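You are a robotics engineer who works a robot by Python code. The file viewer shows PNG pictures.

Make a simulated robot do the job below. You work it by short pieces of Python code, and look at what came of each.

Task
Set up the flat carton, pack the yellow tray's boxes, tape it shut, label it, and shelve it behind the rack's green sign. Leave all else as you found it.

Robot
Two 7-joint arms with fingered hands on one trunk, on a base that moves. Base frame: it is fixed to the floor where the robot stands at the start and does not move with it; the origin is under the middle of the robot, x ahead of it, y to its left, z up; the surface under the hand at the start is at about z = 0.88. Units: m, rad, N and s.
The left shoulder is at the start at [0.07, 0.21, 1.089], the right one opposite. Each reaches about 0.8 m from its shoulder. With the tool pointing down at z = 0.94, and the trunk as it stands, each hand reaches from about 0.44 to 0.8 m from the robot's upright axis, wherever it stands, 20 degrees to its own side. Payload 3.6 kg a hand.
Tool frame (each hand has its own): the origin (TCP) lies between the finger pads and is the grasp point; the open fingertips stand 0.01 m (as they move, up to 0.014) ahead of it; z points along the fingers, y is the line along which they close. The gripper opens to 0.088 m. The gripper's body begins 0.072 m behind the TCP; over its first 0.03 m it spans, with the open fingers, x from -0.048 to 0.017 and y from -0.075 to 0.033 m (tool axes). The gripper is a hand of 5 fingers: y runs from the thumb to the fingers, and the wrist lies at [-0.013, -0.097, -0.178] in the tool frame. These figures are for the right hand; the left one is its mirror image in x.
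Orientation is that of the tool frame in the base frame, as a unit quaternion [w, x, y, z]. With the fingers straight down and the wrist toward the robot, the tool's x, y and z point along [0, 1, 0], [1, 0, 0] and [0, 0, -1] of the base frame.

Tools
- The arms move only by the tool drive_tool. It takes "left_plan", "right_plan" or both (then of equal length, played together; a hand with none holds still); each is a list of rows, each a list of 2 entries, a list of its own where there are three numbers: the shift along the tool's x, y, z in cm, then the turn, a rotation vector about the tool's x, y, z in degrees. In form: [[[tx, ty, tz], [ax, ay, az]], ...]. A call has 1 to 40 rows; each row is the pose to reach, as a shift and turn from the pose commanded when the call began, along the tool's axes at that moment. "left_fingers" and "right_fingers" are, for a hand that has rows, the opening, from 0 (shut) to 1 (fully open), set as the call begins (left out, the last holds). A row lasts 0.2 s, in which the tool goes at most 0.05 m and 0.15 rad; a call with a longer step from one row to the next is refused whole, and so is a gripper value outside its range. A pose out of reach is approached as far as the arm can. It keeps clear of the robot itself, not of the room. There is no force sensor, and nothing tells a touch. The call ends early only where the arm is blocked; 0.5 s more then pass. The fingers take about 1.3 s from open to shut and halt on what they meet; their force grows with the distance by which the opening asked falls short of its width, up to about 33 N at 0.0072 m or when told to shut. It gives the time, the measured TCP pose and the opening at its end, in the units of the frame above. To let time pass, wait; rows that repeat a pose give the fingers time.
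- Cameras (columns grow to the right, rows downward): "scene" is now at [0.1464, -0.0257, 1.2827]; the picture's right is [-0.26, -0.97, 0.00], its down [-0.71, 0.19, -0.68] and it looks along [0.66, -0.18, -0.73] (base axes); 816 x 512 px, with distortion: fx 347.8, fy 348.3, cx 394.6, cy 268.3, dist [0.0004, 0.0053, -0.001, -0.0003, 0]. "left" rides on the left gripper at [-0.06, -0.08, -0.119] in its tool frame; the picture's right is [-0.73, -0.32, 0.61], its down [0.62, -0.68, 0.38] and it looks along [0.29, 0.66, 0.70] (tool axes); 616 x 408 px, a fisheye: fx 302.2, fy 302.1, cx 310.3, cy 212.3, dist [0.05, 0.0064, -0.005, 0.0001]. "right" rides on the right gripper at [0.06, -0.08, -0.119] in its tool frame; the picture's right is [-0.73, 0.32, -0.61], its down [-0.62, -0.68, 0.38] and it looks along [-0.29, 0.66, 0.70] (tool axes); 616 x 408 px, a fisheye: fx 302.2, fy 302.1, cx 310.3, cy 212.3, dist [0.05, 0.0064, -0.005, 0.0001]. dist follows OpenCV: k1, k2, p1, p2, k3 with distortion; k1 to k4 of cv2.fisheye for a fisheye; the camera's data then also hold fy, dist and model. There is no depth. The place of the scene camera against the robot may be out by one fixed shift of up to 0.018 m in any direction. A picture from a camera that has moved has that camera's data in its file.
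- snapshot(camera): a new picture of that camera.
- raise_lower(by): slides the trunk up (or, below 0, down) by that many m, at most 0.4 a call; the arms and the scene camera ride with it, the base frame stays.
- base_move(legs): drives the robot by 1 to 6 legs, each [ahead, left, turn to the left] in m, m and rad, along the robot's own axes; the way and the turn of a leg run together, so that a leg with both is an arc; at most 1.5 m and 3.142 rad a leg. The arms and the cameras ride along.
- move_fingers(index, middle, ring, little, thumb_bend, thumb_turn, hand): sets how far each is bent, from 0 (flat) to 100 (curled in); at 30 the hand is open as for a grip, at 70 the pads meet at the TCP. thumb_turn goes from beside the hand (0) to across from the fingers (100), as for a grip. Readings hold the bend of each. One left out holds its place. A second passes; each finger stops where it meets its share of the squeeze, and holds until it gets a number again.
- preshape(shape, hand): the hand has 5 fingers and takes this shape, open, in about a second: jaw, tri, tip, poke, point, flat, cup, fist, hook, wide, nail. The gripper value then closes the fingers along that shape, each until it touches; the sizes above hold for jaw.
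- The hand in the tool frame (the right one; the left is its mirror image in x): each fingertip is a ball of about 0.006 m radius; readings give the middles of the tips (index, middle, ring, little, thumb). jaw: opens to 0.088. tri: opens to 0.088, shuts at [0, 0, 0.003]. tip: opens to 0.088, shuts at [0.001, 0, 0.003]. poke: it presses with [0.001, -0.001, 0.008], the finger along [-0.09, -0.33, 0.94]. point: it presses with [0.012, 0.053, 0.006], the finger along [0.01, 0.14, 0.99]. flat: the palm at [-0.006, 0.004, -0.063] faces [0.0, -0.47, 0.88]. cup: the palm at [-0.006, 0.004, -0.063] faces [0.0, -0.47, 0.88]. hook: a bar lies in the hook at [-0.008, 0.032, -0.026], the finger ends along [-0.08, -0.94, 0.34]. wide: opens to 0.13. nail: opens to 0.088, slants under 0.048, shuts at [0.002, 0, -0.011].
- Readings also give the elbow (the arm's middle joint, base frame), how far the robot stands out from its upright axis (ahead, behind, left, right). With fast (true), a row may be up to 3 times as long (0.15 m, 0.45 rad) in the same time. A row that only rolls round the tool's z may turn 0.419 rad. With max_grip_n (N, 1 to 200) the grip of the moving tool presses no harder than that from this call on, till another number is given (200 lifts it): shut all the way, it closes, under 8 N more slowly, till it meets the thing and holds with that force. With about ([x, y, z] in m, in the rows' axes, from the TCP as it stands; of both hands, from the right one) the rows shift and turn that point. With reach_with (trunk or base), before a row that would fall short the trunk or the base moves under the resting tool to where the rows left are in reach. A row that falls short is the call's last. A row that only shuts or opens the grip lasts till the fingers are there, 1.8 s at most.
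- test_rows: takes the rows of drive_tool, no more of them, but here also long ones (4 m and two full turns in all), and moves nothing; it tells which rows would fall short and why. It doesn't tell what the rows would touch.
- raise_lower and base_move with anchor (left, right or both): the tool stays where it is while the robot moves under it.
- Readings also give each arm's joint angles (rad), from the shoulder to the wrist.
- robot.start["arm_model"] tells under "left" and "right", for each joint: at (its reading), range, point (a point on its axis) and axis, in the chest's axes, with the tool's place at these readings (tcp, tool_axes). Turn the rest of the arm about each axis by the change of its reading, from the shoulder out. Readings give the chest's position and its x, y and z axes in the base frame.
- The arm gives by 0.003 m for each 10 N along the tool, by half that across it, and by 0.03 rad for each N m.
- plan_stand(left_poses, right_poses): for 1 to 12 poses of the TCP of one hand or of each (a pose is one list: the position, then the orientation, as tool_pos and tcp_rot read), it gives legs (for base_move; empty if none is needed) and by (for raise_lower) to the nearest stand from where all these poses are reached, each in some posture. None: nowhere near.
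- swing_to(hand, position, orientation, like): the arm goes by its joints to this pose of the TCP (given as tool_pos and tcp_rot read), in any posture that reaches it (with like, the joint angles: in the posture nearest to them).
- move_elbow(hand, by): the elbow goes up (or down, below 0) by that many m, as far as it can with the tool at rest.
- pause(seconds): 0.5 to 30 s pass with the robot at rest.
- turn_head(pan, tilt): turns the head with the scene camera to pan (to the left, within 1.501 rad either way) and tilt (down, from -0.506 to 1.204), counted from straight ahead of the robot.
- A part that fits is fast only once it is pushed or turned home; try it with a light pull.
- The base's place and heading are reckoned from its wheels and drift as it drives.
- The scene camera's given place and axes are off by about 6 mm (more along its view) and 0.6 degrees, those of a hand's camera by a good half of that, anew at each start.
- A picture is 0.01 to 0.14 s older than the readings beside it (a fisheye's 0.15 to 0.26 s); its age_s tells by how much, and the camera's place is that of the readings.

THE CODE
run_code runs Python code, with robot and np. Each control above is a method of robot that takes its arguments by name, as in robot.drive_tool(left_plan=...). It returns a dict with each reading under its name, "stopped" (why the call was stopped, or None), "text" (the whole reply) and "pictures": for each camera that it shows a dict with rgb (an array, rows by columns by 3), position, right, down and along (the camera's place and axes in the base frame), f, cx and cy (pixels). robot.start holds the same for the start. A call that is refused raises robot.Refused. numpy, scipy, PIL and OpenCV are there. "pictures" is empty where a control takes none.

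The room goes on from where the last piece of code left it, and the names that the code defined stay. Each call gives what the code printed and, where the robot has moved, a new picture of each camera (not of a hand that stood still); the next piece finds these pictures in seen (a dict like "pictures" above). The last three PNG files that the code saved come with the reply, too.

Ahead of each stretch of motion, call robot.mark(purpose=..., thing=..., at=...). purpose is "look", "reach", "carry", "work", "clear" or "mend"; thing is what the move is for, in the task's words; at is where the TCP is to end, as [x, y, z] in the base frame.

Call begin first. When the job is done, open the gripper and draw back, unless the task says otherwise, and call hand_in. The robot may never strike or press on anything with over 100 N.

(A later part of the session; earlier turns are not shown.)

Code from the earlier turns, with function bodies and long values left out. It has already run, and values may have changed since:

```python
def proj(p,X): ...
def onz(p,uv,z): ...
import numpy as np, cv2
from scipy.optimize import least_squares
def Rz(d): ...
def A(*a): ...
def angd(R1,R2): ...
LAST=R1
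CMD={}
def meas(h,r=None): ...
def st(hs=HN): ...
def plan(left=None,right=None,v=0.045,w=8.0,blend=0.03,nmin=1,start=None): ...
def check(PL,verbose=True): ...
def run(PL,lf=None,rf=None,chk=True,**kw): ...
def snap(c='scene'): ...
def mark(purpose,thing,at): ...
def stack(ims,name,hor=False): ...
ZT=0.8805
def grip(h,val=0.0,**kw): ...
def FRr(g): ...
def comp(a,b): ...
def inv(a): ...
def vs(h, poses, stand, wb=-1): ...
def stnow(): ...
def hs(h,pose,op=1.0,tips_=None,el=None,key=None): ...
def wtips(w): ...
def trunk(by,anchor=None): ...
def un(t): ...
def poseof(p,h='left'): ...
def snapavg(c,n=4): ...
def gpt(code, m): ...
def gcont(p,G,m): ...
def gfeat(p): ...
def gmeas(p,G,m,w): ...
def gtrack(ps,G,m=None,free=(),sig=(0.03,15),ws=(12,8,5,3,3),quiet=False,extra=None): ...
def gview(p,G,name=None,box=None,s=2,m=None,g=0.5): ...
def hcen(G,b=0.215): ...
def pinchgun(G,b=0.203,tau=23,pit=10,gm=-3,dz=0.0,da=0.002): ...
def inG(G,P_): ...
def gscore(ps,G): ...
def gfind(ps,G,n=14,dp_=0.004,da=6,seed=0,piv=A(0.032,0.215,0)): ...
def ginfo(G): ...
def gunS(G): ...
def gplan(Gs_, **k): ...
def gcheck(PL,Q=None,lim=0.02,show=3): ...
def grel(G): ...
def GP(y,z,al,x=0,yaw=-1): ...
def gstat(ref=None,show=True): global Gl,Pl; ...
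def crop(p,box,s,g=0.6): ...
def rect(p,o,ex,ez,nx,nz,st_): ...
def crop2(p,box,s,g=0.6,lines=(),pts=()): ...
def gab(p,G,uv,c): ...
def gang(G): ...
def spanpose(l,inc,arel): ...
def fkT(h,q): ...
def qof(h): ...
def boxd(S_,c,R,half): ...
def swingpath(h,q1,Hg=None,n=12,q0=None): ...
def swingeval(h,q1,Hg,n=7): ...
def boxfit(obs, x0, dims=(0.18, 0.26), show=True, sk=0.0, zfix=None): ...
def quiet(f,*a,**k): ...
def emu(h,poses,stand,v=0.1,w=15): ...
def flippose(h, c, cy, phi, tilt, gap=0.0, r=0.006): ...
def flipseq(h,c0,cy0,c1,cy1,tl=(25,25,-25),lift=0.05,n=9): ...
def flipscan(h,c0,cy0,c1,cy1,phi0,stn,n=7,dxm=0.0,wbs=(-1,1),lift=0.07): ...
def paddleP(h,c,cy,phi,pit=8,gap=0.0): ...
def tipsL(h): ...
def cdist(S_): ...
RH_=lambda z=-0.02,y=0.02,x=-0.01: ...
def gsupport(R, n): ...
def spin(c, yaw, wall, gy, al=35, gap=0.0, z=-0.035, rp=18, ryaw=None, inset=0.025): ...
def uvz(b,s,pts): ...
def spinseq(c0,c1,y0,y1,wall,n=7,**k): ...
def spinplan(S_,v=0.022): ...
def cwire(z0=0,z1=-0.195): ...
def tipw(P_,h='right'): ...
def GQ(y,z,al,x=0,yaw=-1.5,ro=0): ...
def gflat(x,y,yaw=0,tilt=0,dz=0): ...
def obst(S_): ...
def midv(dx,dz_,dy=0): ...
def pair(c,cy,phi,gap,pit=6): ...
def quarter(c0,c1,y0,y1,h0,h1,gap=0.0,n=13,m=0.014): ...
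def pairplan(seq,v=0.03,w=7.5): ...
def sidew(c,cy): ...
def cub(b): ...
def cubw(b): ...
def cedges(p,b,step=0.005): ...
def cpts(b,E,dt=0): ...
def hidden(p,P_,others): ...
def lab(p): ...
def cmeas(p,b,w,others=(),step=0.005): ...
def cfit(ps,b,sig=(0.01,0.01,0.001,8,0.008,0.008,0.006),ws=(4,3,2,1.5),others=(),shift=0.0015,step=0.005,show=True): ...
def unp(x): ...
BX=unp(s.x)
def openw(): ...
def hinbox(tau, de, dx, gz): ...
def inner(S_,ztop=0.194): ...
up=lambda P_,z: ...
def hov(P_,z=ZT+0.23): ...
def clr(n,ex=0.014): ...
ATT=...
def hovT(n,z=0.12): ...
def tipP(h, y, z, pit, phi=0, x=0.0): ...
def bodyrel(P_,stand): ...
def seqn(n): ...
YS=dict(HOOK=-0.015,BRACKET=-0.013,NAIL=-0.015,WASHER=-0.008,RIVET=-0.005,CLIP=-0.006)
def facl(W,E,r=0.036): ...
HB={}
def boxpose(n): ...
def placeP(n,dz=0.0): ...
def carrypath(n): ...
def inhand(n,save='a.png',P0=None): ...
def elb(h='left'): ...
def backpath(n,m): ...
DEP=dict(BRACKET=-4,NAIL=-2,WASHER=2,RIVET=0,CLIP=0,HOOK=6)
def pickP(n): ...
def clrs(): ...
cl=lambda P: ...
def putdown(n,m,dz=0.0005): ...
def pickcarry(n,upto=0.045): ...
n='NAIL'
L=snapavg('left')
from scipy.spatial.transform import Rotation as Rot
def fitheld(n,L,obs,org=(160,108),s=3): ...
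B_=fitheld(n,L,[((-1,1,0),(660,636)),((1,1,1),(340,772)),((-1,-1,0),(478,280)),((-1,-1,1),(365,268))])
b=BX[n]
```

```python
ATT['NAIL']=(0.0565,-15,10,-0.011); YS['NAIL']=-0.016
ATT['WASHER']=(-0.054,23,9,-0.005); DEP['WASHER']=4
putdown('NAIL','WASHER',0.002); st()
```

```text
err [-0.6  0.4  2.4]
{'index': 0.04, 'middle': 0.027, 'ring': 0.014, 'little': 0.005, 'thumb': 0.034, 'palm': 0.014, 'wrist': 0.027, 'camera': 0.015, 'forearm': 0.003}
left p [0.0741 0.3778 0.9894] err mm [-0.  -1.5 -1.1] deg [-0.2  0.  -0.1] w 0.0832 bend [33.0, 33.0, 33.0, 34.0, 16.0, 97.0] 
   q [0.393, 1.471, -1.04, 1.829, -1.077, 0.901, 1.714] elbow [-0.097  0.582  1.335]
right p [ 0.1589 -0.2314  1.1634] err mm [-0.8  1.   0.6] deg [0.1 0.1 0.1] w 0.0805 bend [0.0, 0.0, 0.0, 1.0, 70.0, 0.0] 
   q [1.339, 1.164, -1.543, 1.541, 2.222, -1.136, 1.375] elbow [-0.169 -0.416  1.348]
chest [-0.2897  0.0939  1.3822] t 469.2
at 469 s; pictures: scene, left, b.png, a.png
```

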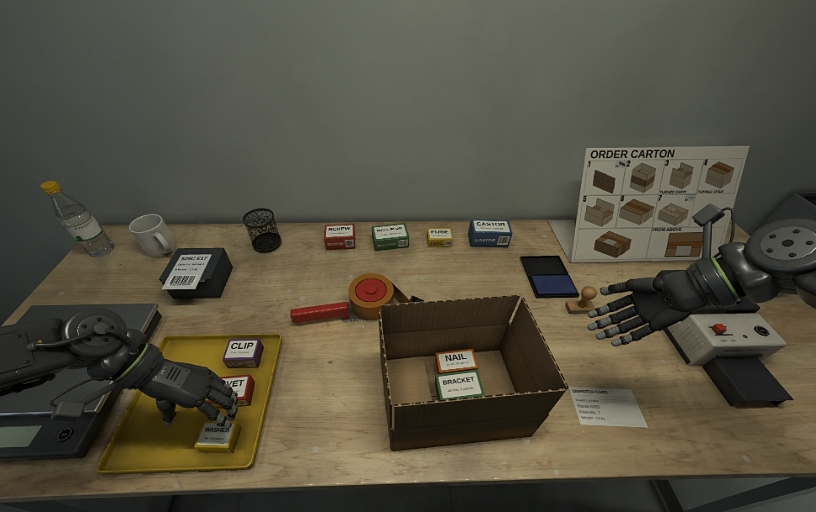

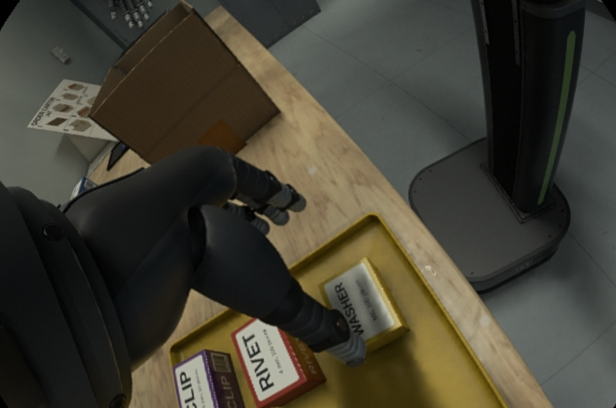

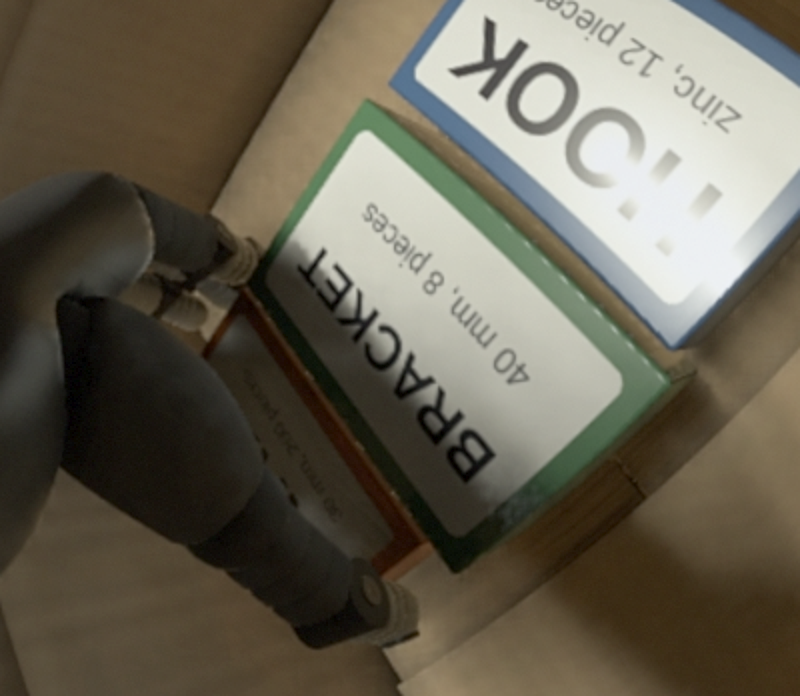

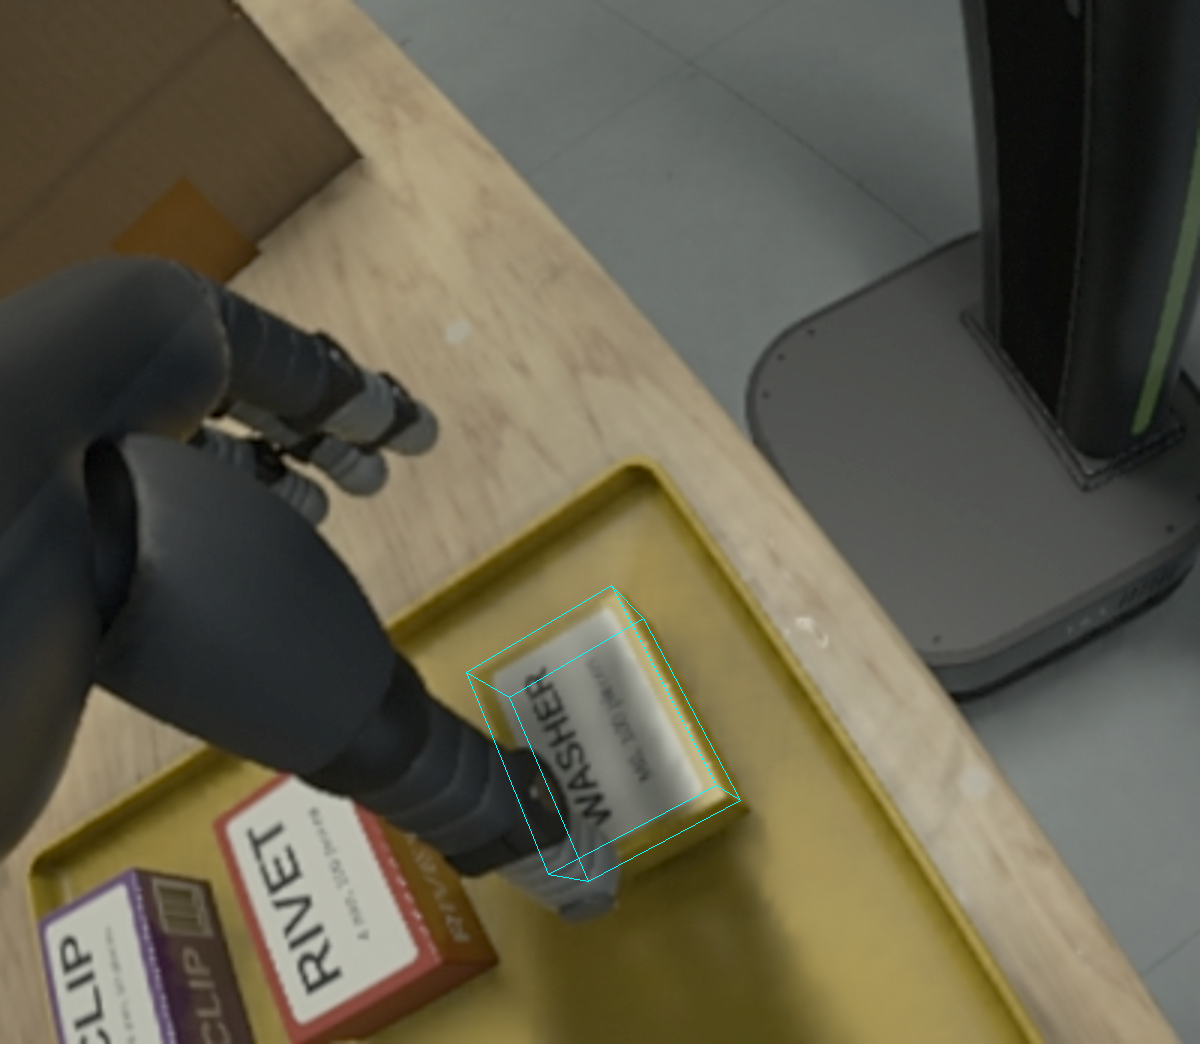

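```python
ATT['WASHER']=(-0.053,24,7,-0.005); ATT['RIVET']=(0.0,8,3,-0.005); ATT['CLIP']=(0.054,-15,4,-0.011); BX['WASHER'][1]+=0.001
for m in ('WASHER','RIVET','CLIP'): print(m,clr(m))
n='WASHER'; pickcarry(n,0.02)
```

```text
WASHER (0.01054479385649396, 'camera', 0)
RIVET (0.014899783778802845, 'camera', 0)
CLIP (0.00578685817792631, 'little', 0)
width 0.0585 [ 0.0305  0.0313  0.0307 -0.0355]
0.0585 [ 0.0305  0.0313  0.0307 -0.0358]
left p [ 0.0946 -0.0668  0.9598] err mm [-1.1 -1.3 -1.8] deg [ 0.2 -0.  -0.3] w 0.058 bend [47.0, 47.0, 48.0, 50.0, 41.0, 99.0] 
   q [1.168, 0.19, -1.822, 1.272, -1.239, 0.745, 2.749] elbow [0.097 0.266 1.258]
right p [ 0.1589 -0.2338  1.1638] err mm [-0.9 -1.4  1. ] deg [ 0.1 -0.  -0.2] w 0.0805 bend [0.0, 0.0, 0.0, 1.0, 70.0, 0.0] 
   q [1.306, 1.168, -1.496, 1.548, 2.203, -1.147, 1.389] elbow [-0.166 -0.418  1.344]
chest [-0.2881  0.0917  1.3797] t 477.1
{'index': 0.015, 'middle': 0.028, 'ring': 0.042, 'little': 0.058, 'thumb': 0.021, 'palm': 0.036, 'wrist': 0.032, 'camera': 0.024, 'forearm': 0.03}
at 477 s; pictures: scene, left, a.png
```

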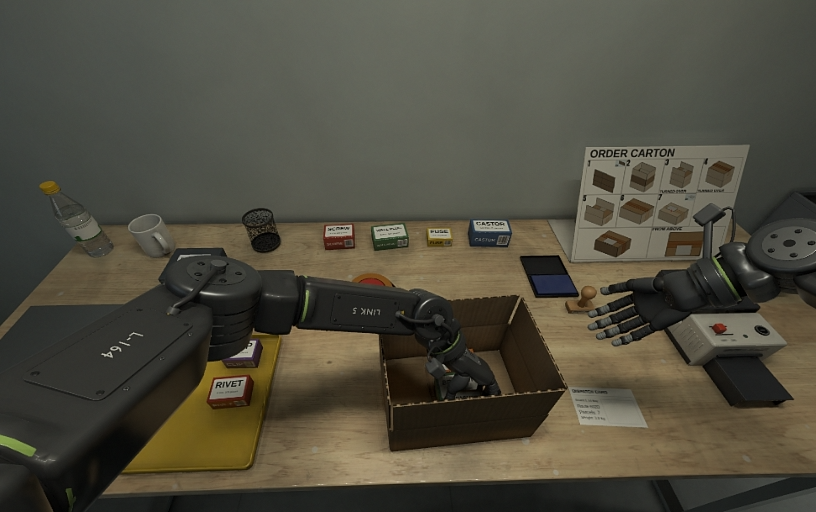

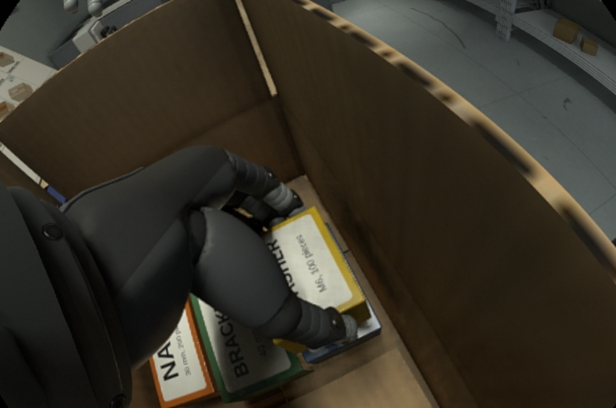

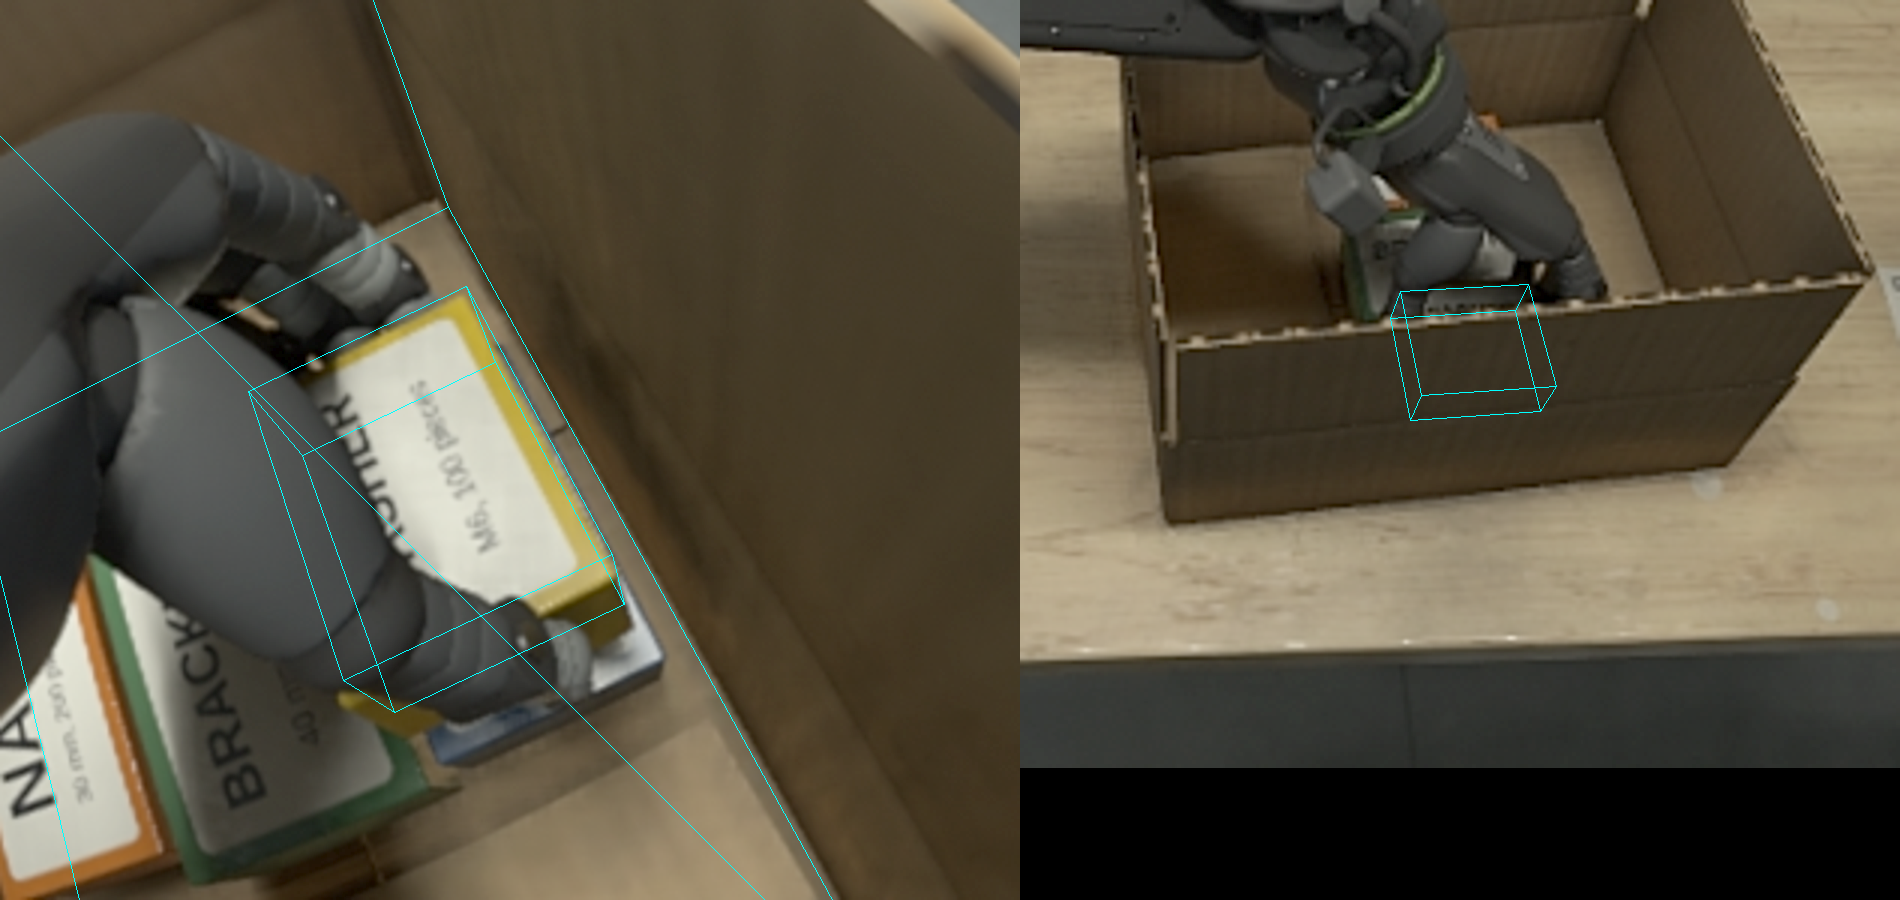

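```python
ATT['WASHER']=(-0.056,24,7,-0.005); YS['WASHER']=-0.009; YS['RIVET']=-0.007; YS['CLIP']=-0.008
putdown('WASHER','RIVET',0.002); st()
```

```text
err [-2.2 -0.6  0.7]
{'index': 0.011, 'middle': 0.024, 'ring': 0.038, 'little': 0.054, 'thumb': 0.017, 'palm': 0.032, 'wrist': 0.024, 'camera': 0.008, 'forearm': 0.016}
left p [0.1575 0.378  0.9914] err mm [-0.8 -1.3  0.9] deg [-0. -0.  0.] w 0.0901 bend [30.0, 29.0, 29.0, 30.0, 28.0, 97.0] 
   q [1.126, 1.344, -1.747, 1.595, -0.887, 0.845, 1.569] elbow [-0.047  0.562  1.333]
right p [ 0.1614 -0.2317  1.1646] err mm [1.7 0.8 1.8] deg [0. 0. 0.] w 0.0805 bend [0.0, 0.0, 0.0, 1.0, 70.0, 0.0] 
   q [1.299, 1.162, -1.497, 1.539, 2.204, -1.145, 1.381] elbow [-0.165 -0.419  1.348]
chest [-0.288   0.0935  1.384 ] t 484.6
at 485 s; pictures: scene, left, b.png, a.png
```

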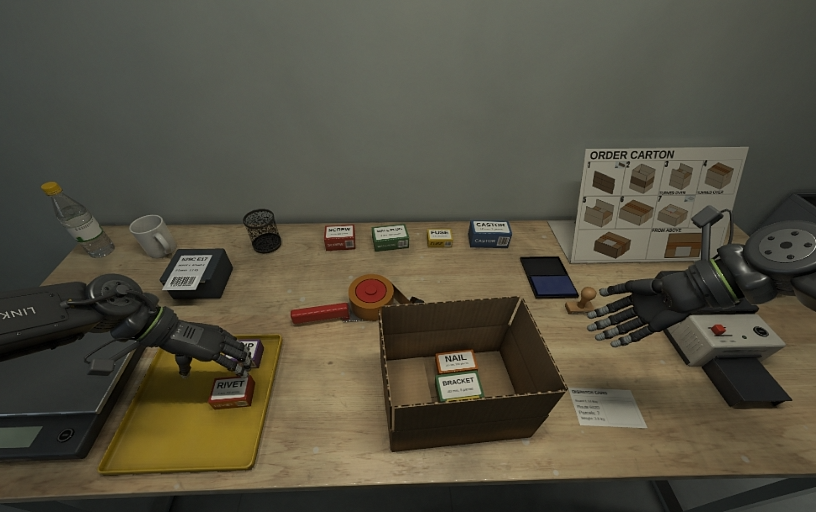

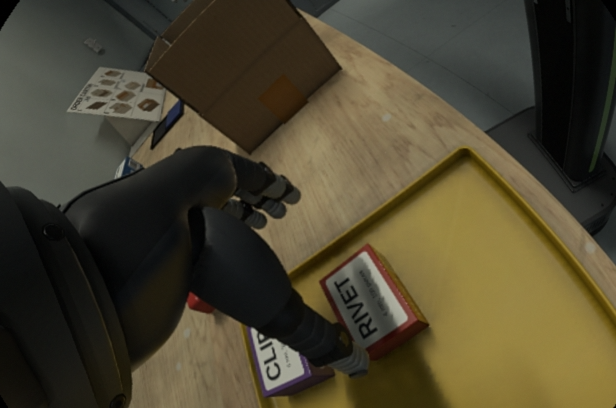

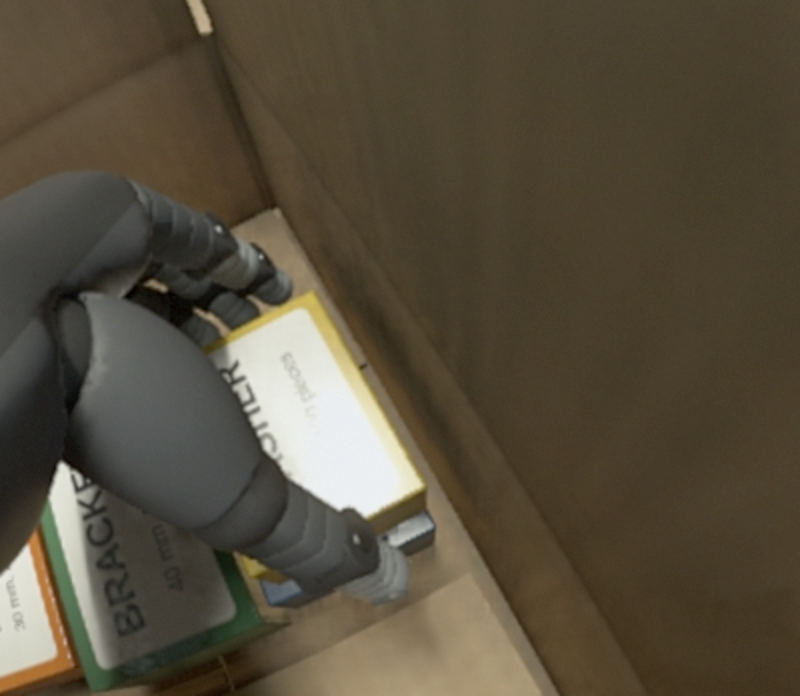

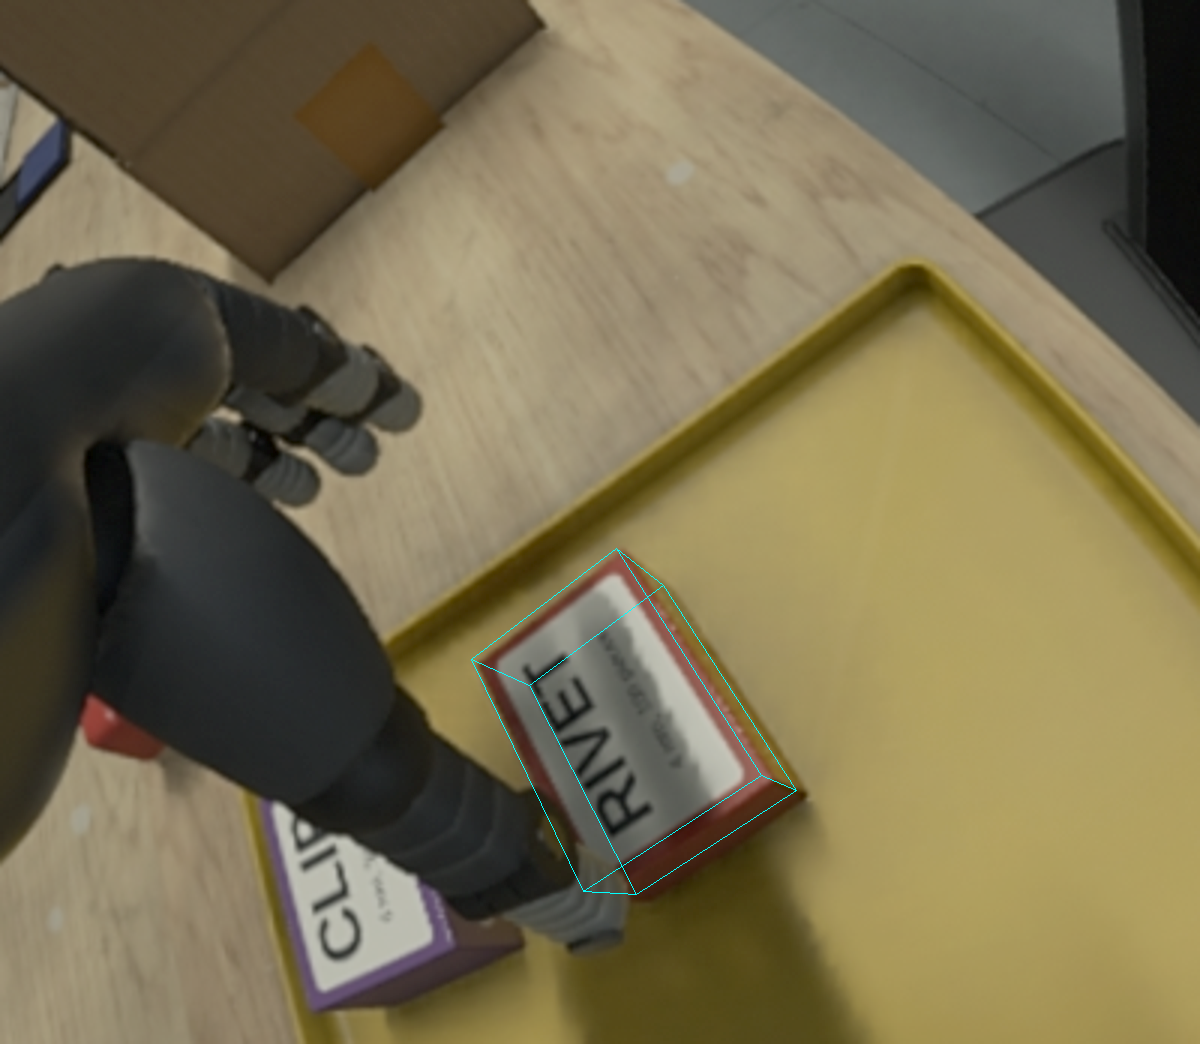

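```python
n='RIVET'; pickcarry(n,0.03)
```

```text
width 0.0686 [ 0.0394  0.0392  0.0393 -0.0385]
0.0686 [ 0.0394  0.0383  0.0393 -0.0385]
left p [ 0.1473 -0.061   0.9672] err mm [-1.2  0.2 -2.3] deg [-0.  -0.1 -0. ] w 0.0677 bend [39.0, 40.0, 41.0, 45.0, 40.0, 99.0] 
   q [1.335, 0.206, -2.025, 1.358, -1.365, 0.471, 2.838] elbow [0.11  0.274 1.302]
right p [ 0.1584 -0.2345  1.1639] err mm [-1.3 -2.1  1.1] deg [ 0.1 -0.1 -0.1] w 0.0805 bend [0.0, 0.0, 0.0, 1.0, 70.0, 0.0] 
   q [1.292, 1.164, -1.489, 1.545, 2.199, -1.143, 1.384] elbow [-0.166 -0.417  1.345]
chest [-0.2874  0.0902  1.3836] t 492.8
{'index': 0.068, 'middle': 0.063, 'ring': 0.053, 'little': 0.038, 'thumb': 0.067, 'palm': 0.033, 'wrist': 0.033, 'camera': 0.027, 'forearm': 0.047}
at 493 s; pictures: scene, left, a.png
```

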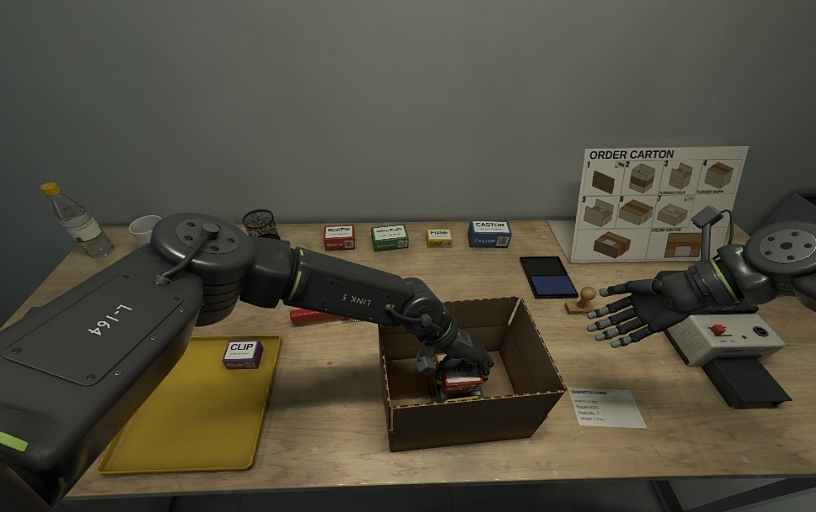

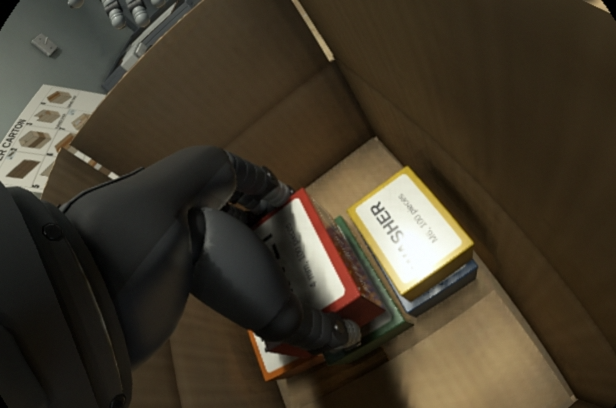

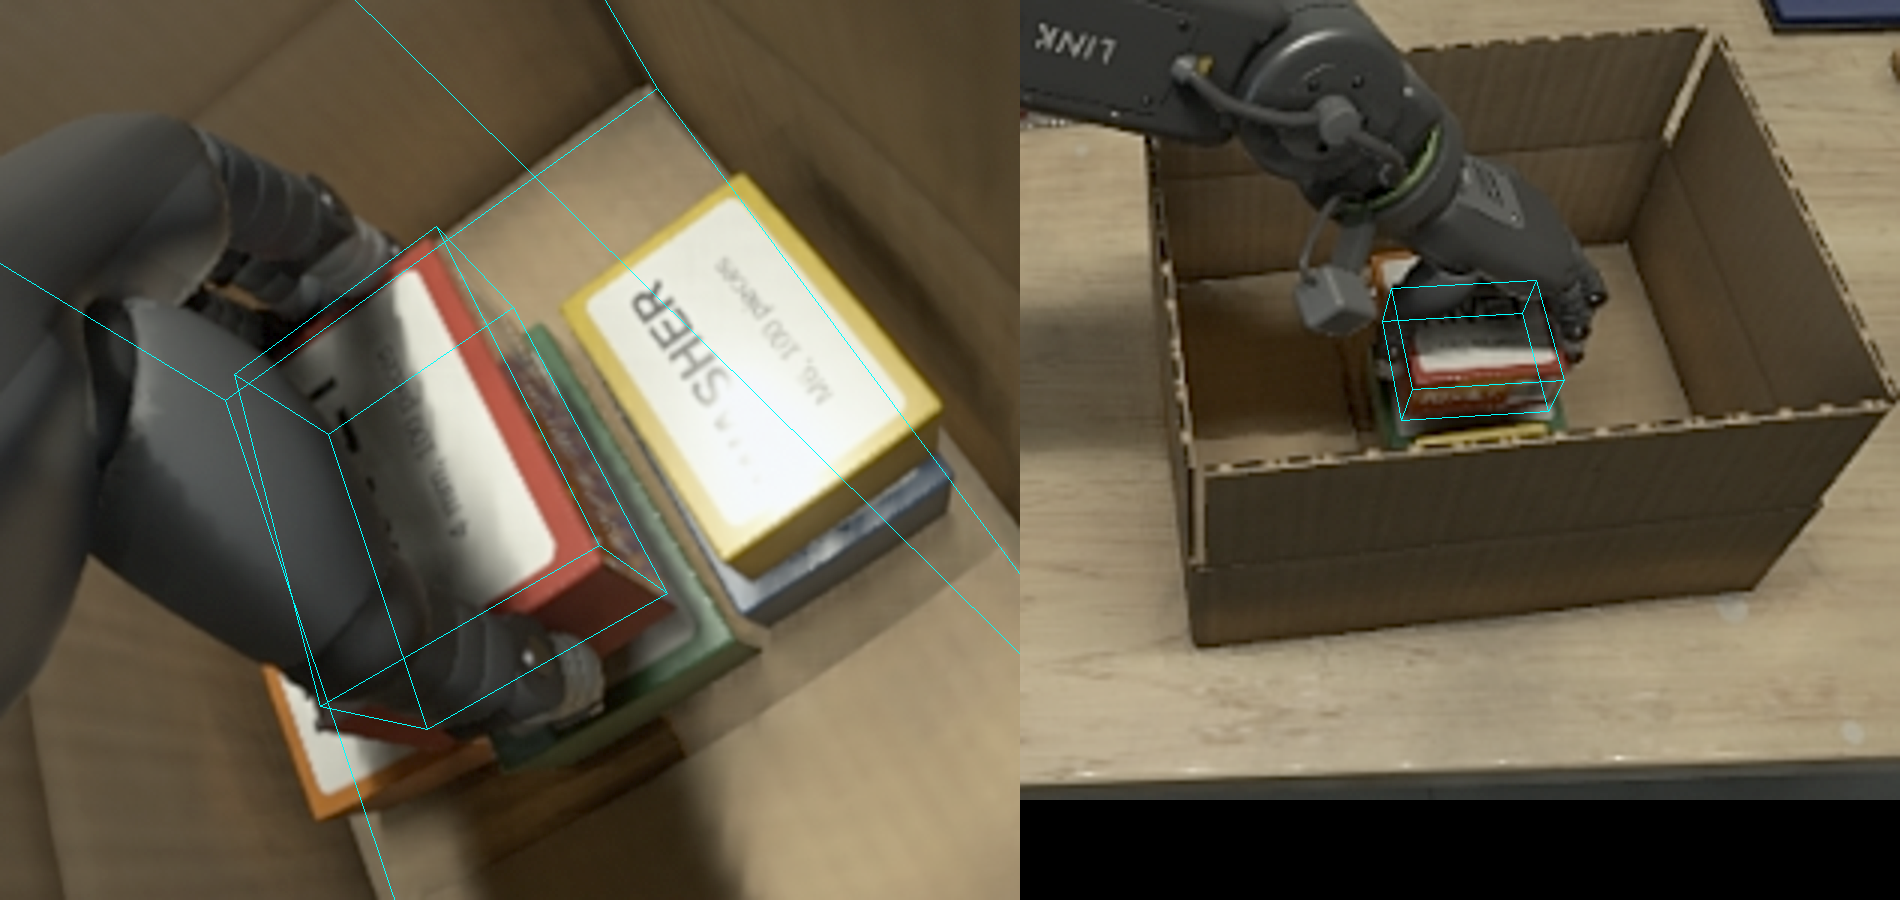

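```python
putdown('RIVET','CLIP',0.002)
n='CLIP'; ATT['CLIP']=(0.056,-15,5,-0.011); pickcarry(n,0.04)
```

```text
err [-1.8  0.3  4. ]
{'index': 0.068, 'middle': 0.063, 'ring': 0.053, 'little': 0.039, 'thumb': 0.068, 'palm': 0.033, 'wrist': 0.02, 'camera': 0.014, 'forearm': 0.025}
width 0.065 [ 0.036   0.0358  0.0357 -0.0365]
0.0636 [ 0.036   0.0358  0.0351 -0.0364]
slipped
at 503 s; pictures: scene, left, b.png, a.png
```

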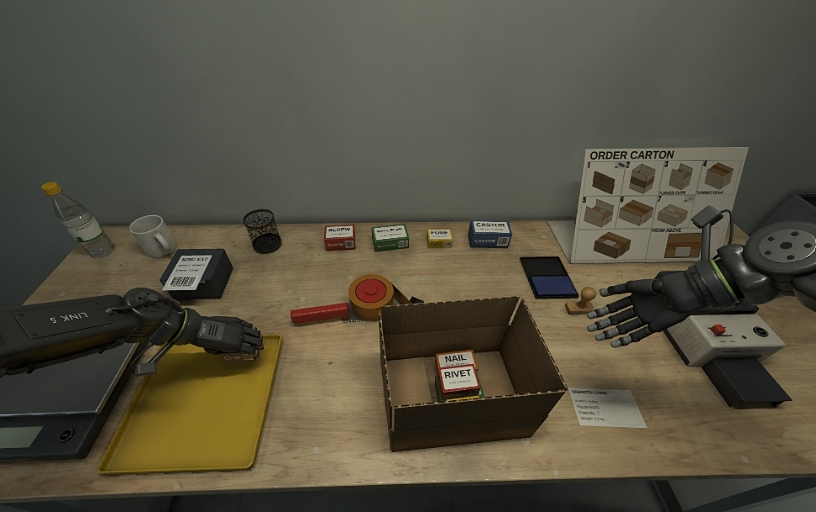

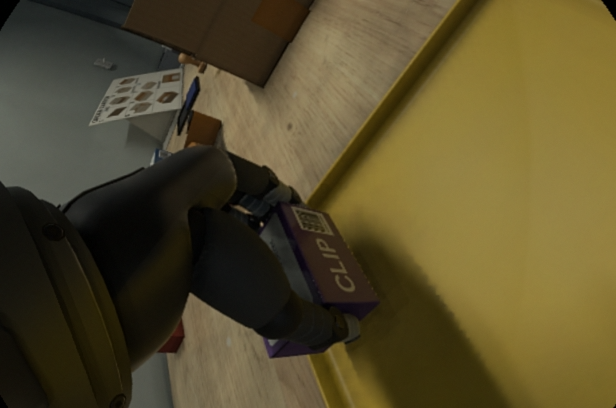

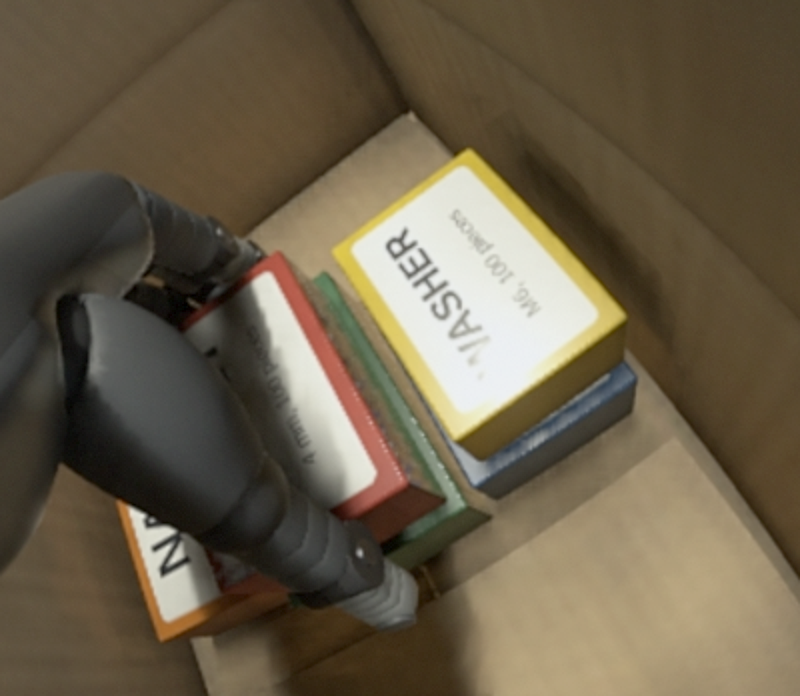

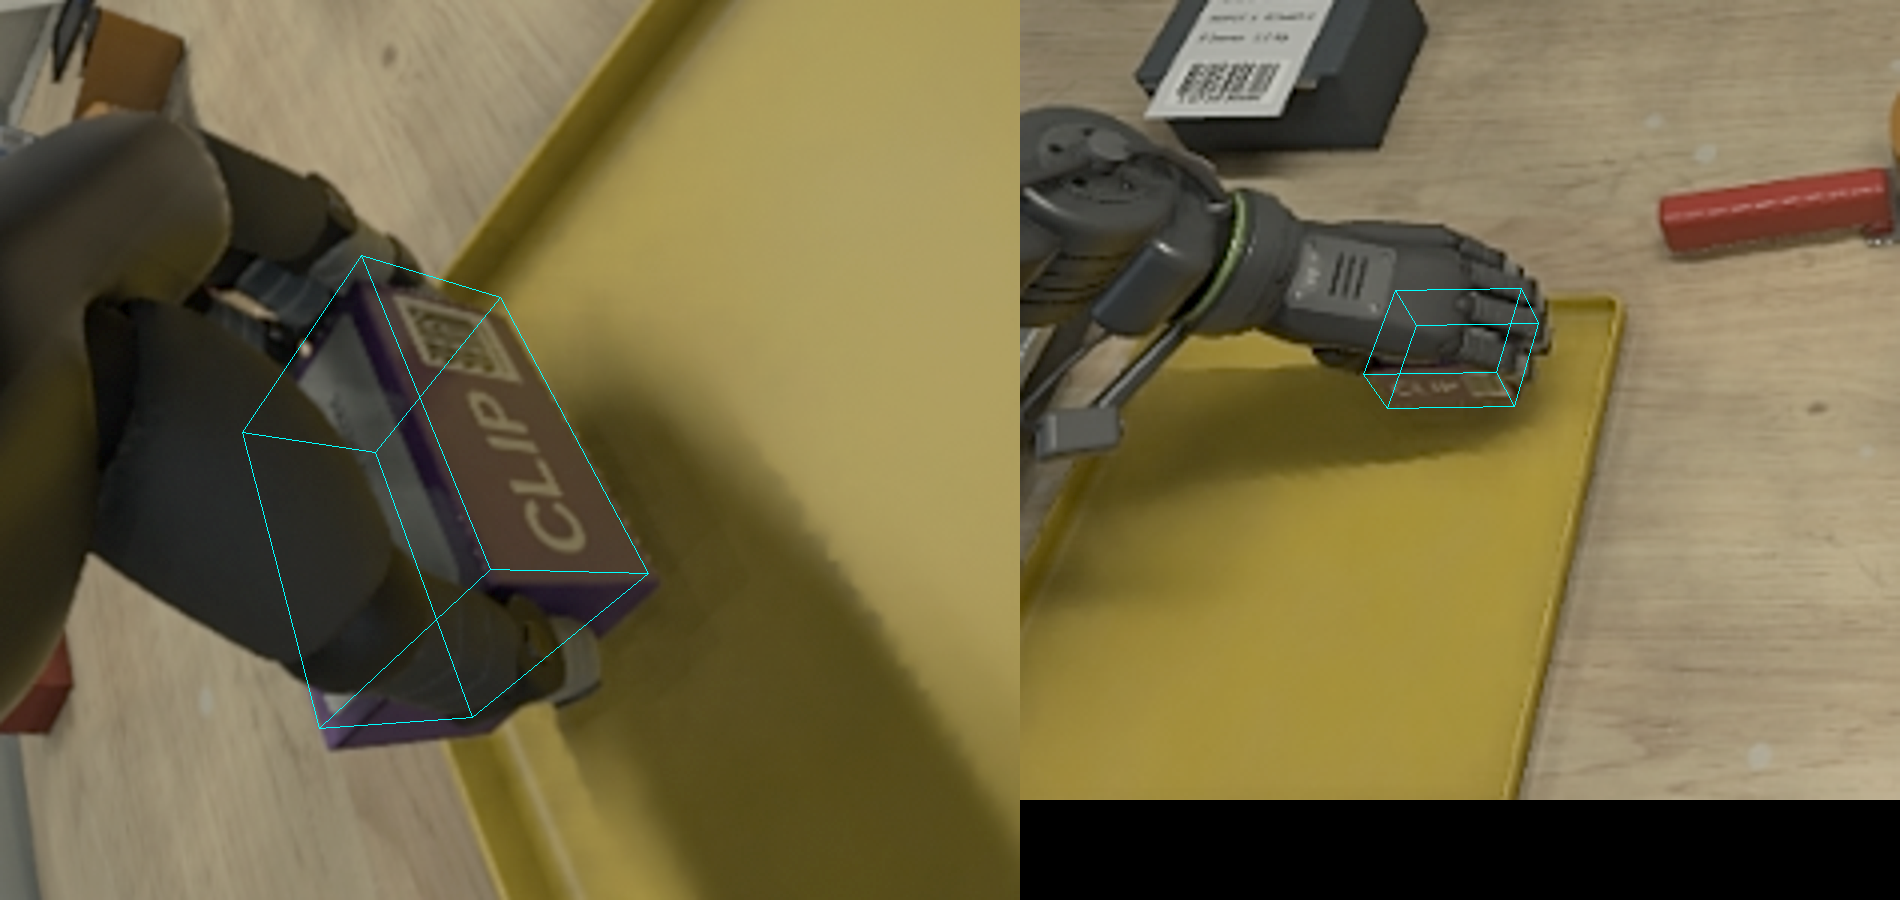

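```python
cp=carrypath(n); run(plan(left=cp[1:]+[placeP(n,0.042)],v=0.042)); st(); inhand(n); clrs()
```

```text
left p [ 0.1959 -0.06    0.9762] err mm [-2.5 -0.3 -0.5] deg [ 0.1 -0.  -0.2] w 0.0633 bend [43.0, 43.0, 44.0, 46.0, 41.0, 99.0] 
   q [0.833, 0.243, -1.271, 1.449, -2.386, 0.949, 2.84] elbow [0.049 0.293 1.183]
right p [ 0.1596 -0.2335  1.1641] err mm [-0.1 -1.   1.3] deg [ 0.1 -0.1 -0.1] w 0.0805 bend [0.0, 0.0, 0.0, 1.0, 70.0, 0.0] 
   q [1.292, 1.164, -1.482, 1.546, 2.197, -1.148, 1.388] elbow [-0.168 -0.415  1.346]
chest [-0.2883  0.0914  1.3831] t 507.9
{'index': 0.043, 'middle': 0.029, 'ring': 0.016, 'little': 0.006, 'thumb': 0.038, 'palm': 0.015, 'wrist': 0.03, 'camera': 0.016, 'forearm': 0.045}
at 508 s; pictures: scene, left, a.png
```

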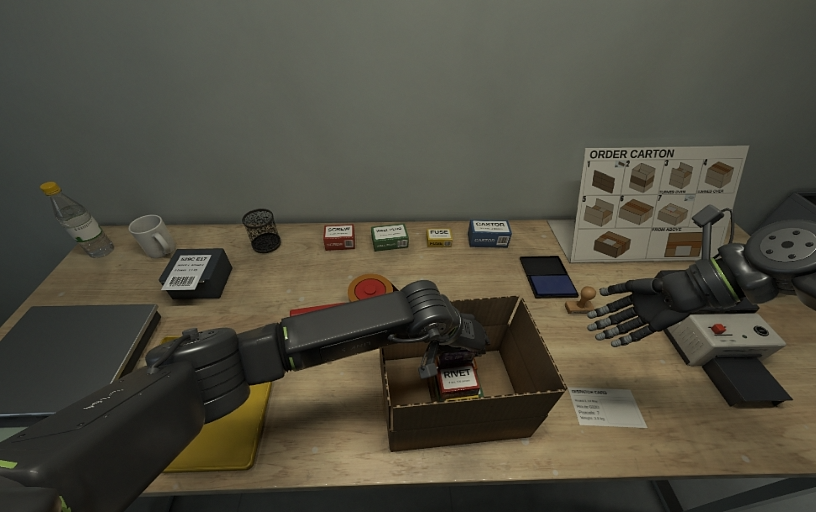

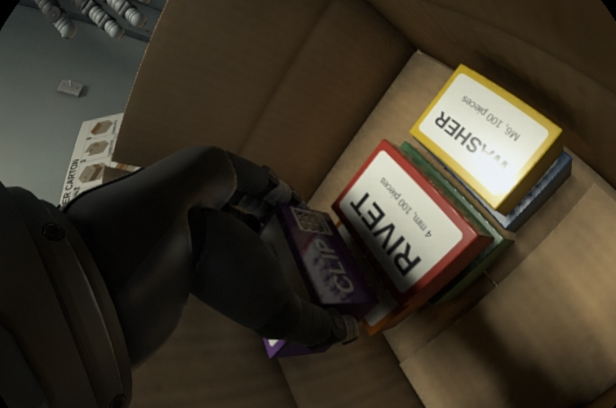

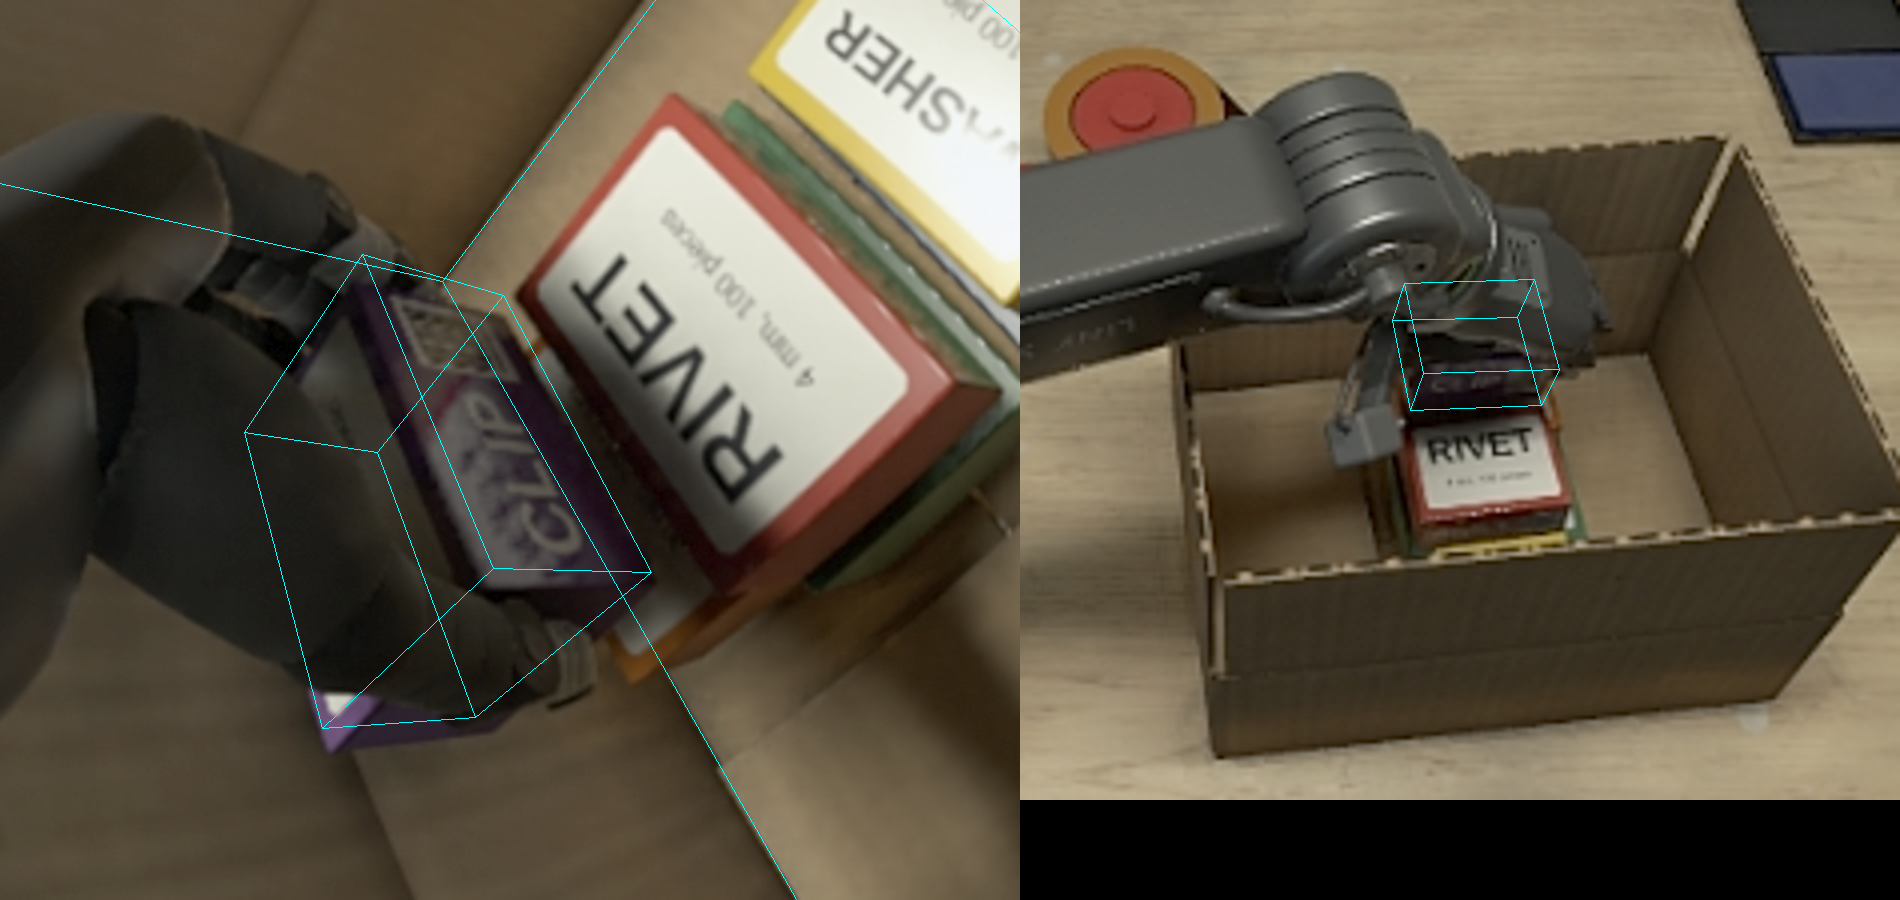

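```python
ATT['CLIP']=(0.0585,-15,5,-0.011); putdown('CLIP',None,0.003); st()
c=CMD['left']; H_=hov(c,ZT+0.225)
for phi in (0,15,30):
    aS=tipP('left',0.175,0.085,15,phi)
    for sgn in (1,-1):
        # turn about the vertical by either way
        Rr_=aS[1]@H_[1].T; 
        mid=(A(0.12,0.09,ZT+0.26),Rz(sgn*88)@H_[1])
        print(phi,sgn,round(angd(mid[1],aS[1])),quiet(check,plan(left=[H_,mid,up(aS,0.03),aS],v=0.1,w=15)))
```

```text
err [-1.4  0.   1.6]
{'index': 0.038, 'middle': 0.026, 'ring': 0.013, 'little': 0.003, 'thumb': 0.033, 'palm': 0.012, 'wrist': 0.025, 'camera': 0.016, 'forearm': 0.012}
left p [ 0.199  -0.0594  0.9381] err mm [-2.   0.1  0.4] deg [ 0.1 -0.  -0.3] w 0.082 bend [32.0, 32.0, 32.0, 33.0, 33.0, 97.0] 
   q [0.787, 0.211, -1.281, 1.332, -2.396, 0.855, 2.78] elbow [0.04  0.289 1.172]
right p [ 0.1595 -0.2334  1.1642] err mm [-0.2 -0.9  1.4] deg [ 0.1 -0.  -0.2] w 0.0805 bend [0.0, 0.0, 0.0, 1.0, 70.0, 0.0] 
   q [1.292, 1.164, -1.484, 1.546, 2.197, -1.148, 1.388] elbow [-0.165 -0.418  1.345]
chest [-0.2877  0.0904  1.3824] t 510.9
0 1 121 (False, '18 rows: left hand would fall short: row 3, 4, 5, 6, 7, 8, 9, 10, 11, 12, 13, 14, 15, 16, 17 (row 3: joint 6, 7 at its end (1 is at the shoulder); short by 0.007 m and 0.035 rad; another posture of the arm reaches the last pose; with reach_with the robot looks for a place from which the rows are in reach)\n')
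0 -1 104 (True, '16 rows: every row is in reach\n')
15 1 115 (False, '17 rows: left hand would fall short: row 3, 4, 5, 6, 7, 8, 9, 10, 11, 12, 13, 14, 15, 16, 17 (row 3: joint 6, 7 at its end (1 is at the shoulder); short by 0.009 m and 0.052 rad; another posture of the arm reaches the last pose; with reach_with the robot looks for a place from which the rows are in reach)\n')
15 -1 113 (True, '17 rows: every row is in reach\n')
30 1 111 (False, '17 rows: left hand would fall short: row 3, 4, 5, 6, 7, 8, 9, 10, 11, 12, 13, 14, 15, 16, 17 (row 3: joint 6, 7 at its end (1 is at the shoulder); short by 0.008 m and 0.035 rad; another posture of the arm reaches the last pose; with reach_with the robot looks for a place from which the rows are in reach)\n')
30 -1 124 (False, '18 rows: left hand would fall short: row 16, 17, 18 (row 16: joint 4 at its end (1 is at the shoulder); short by 0.004 m and 0.209 rad; another posture of the arm reaches the last pose; with reach_with the robot looks for a place from which the rows are in reach)\n')
at 511 s; pictures: scene, left, b.png
```

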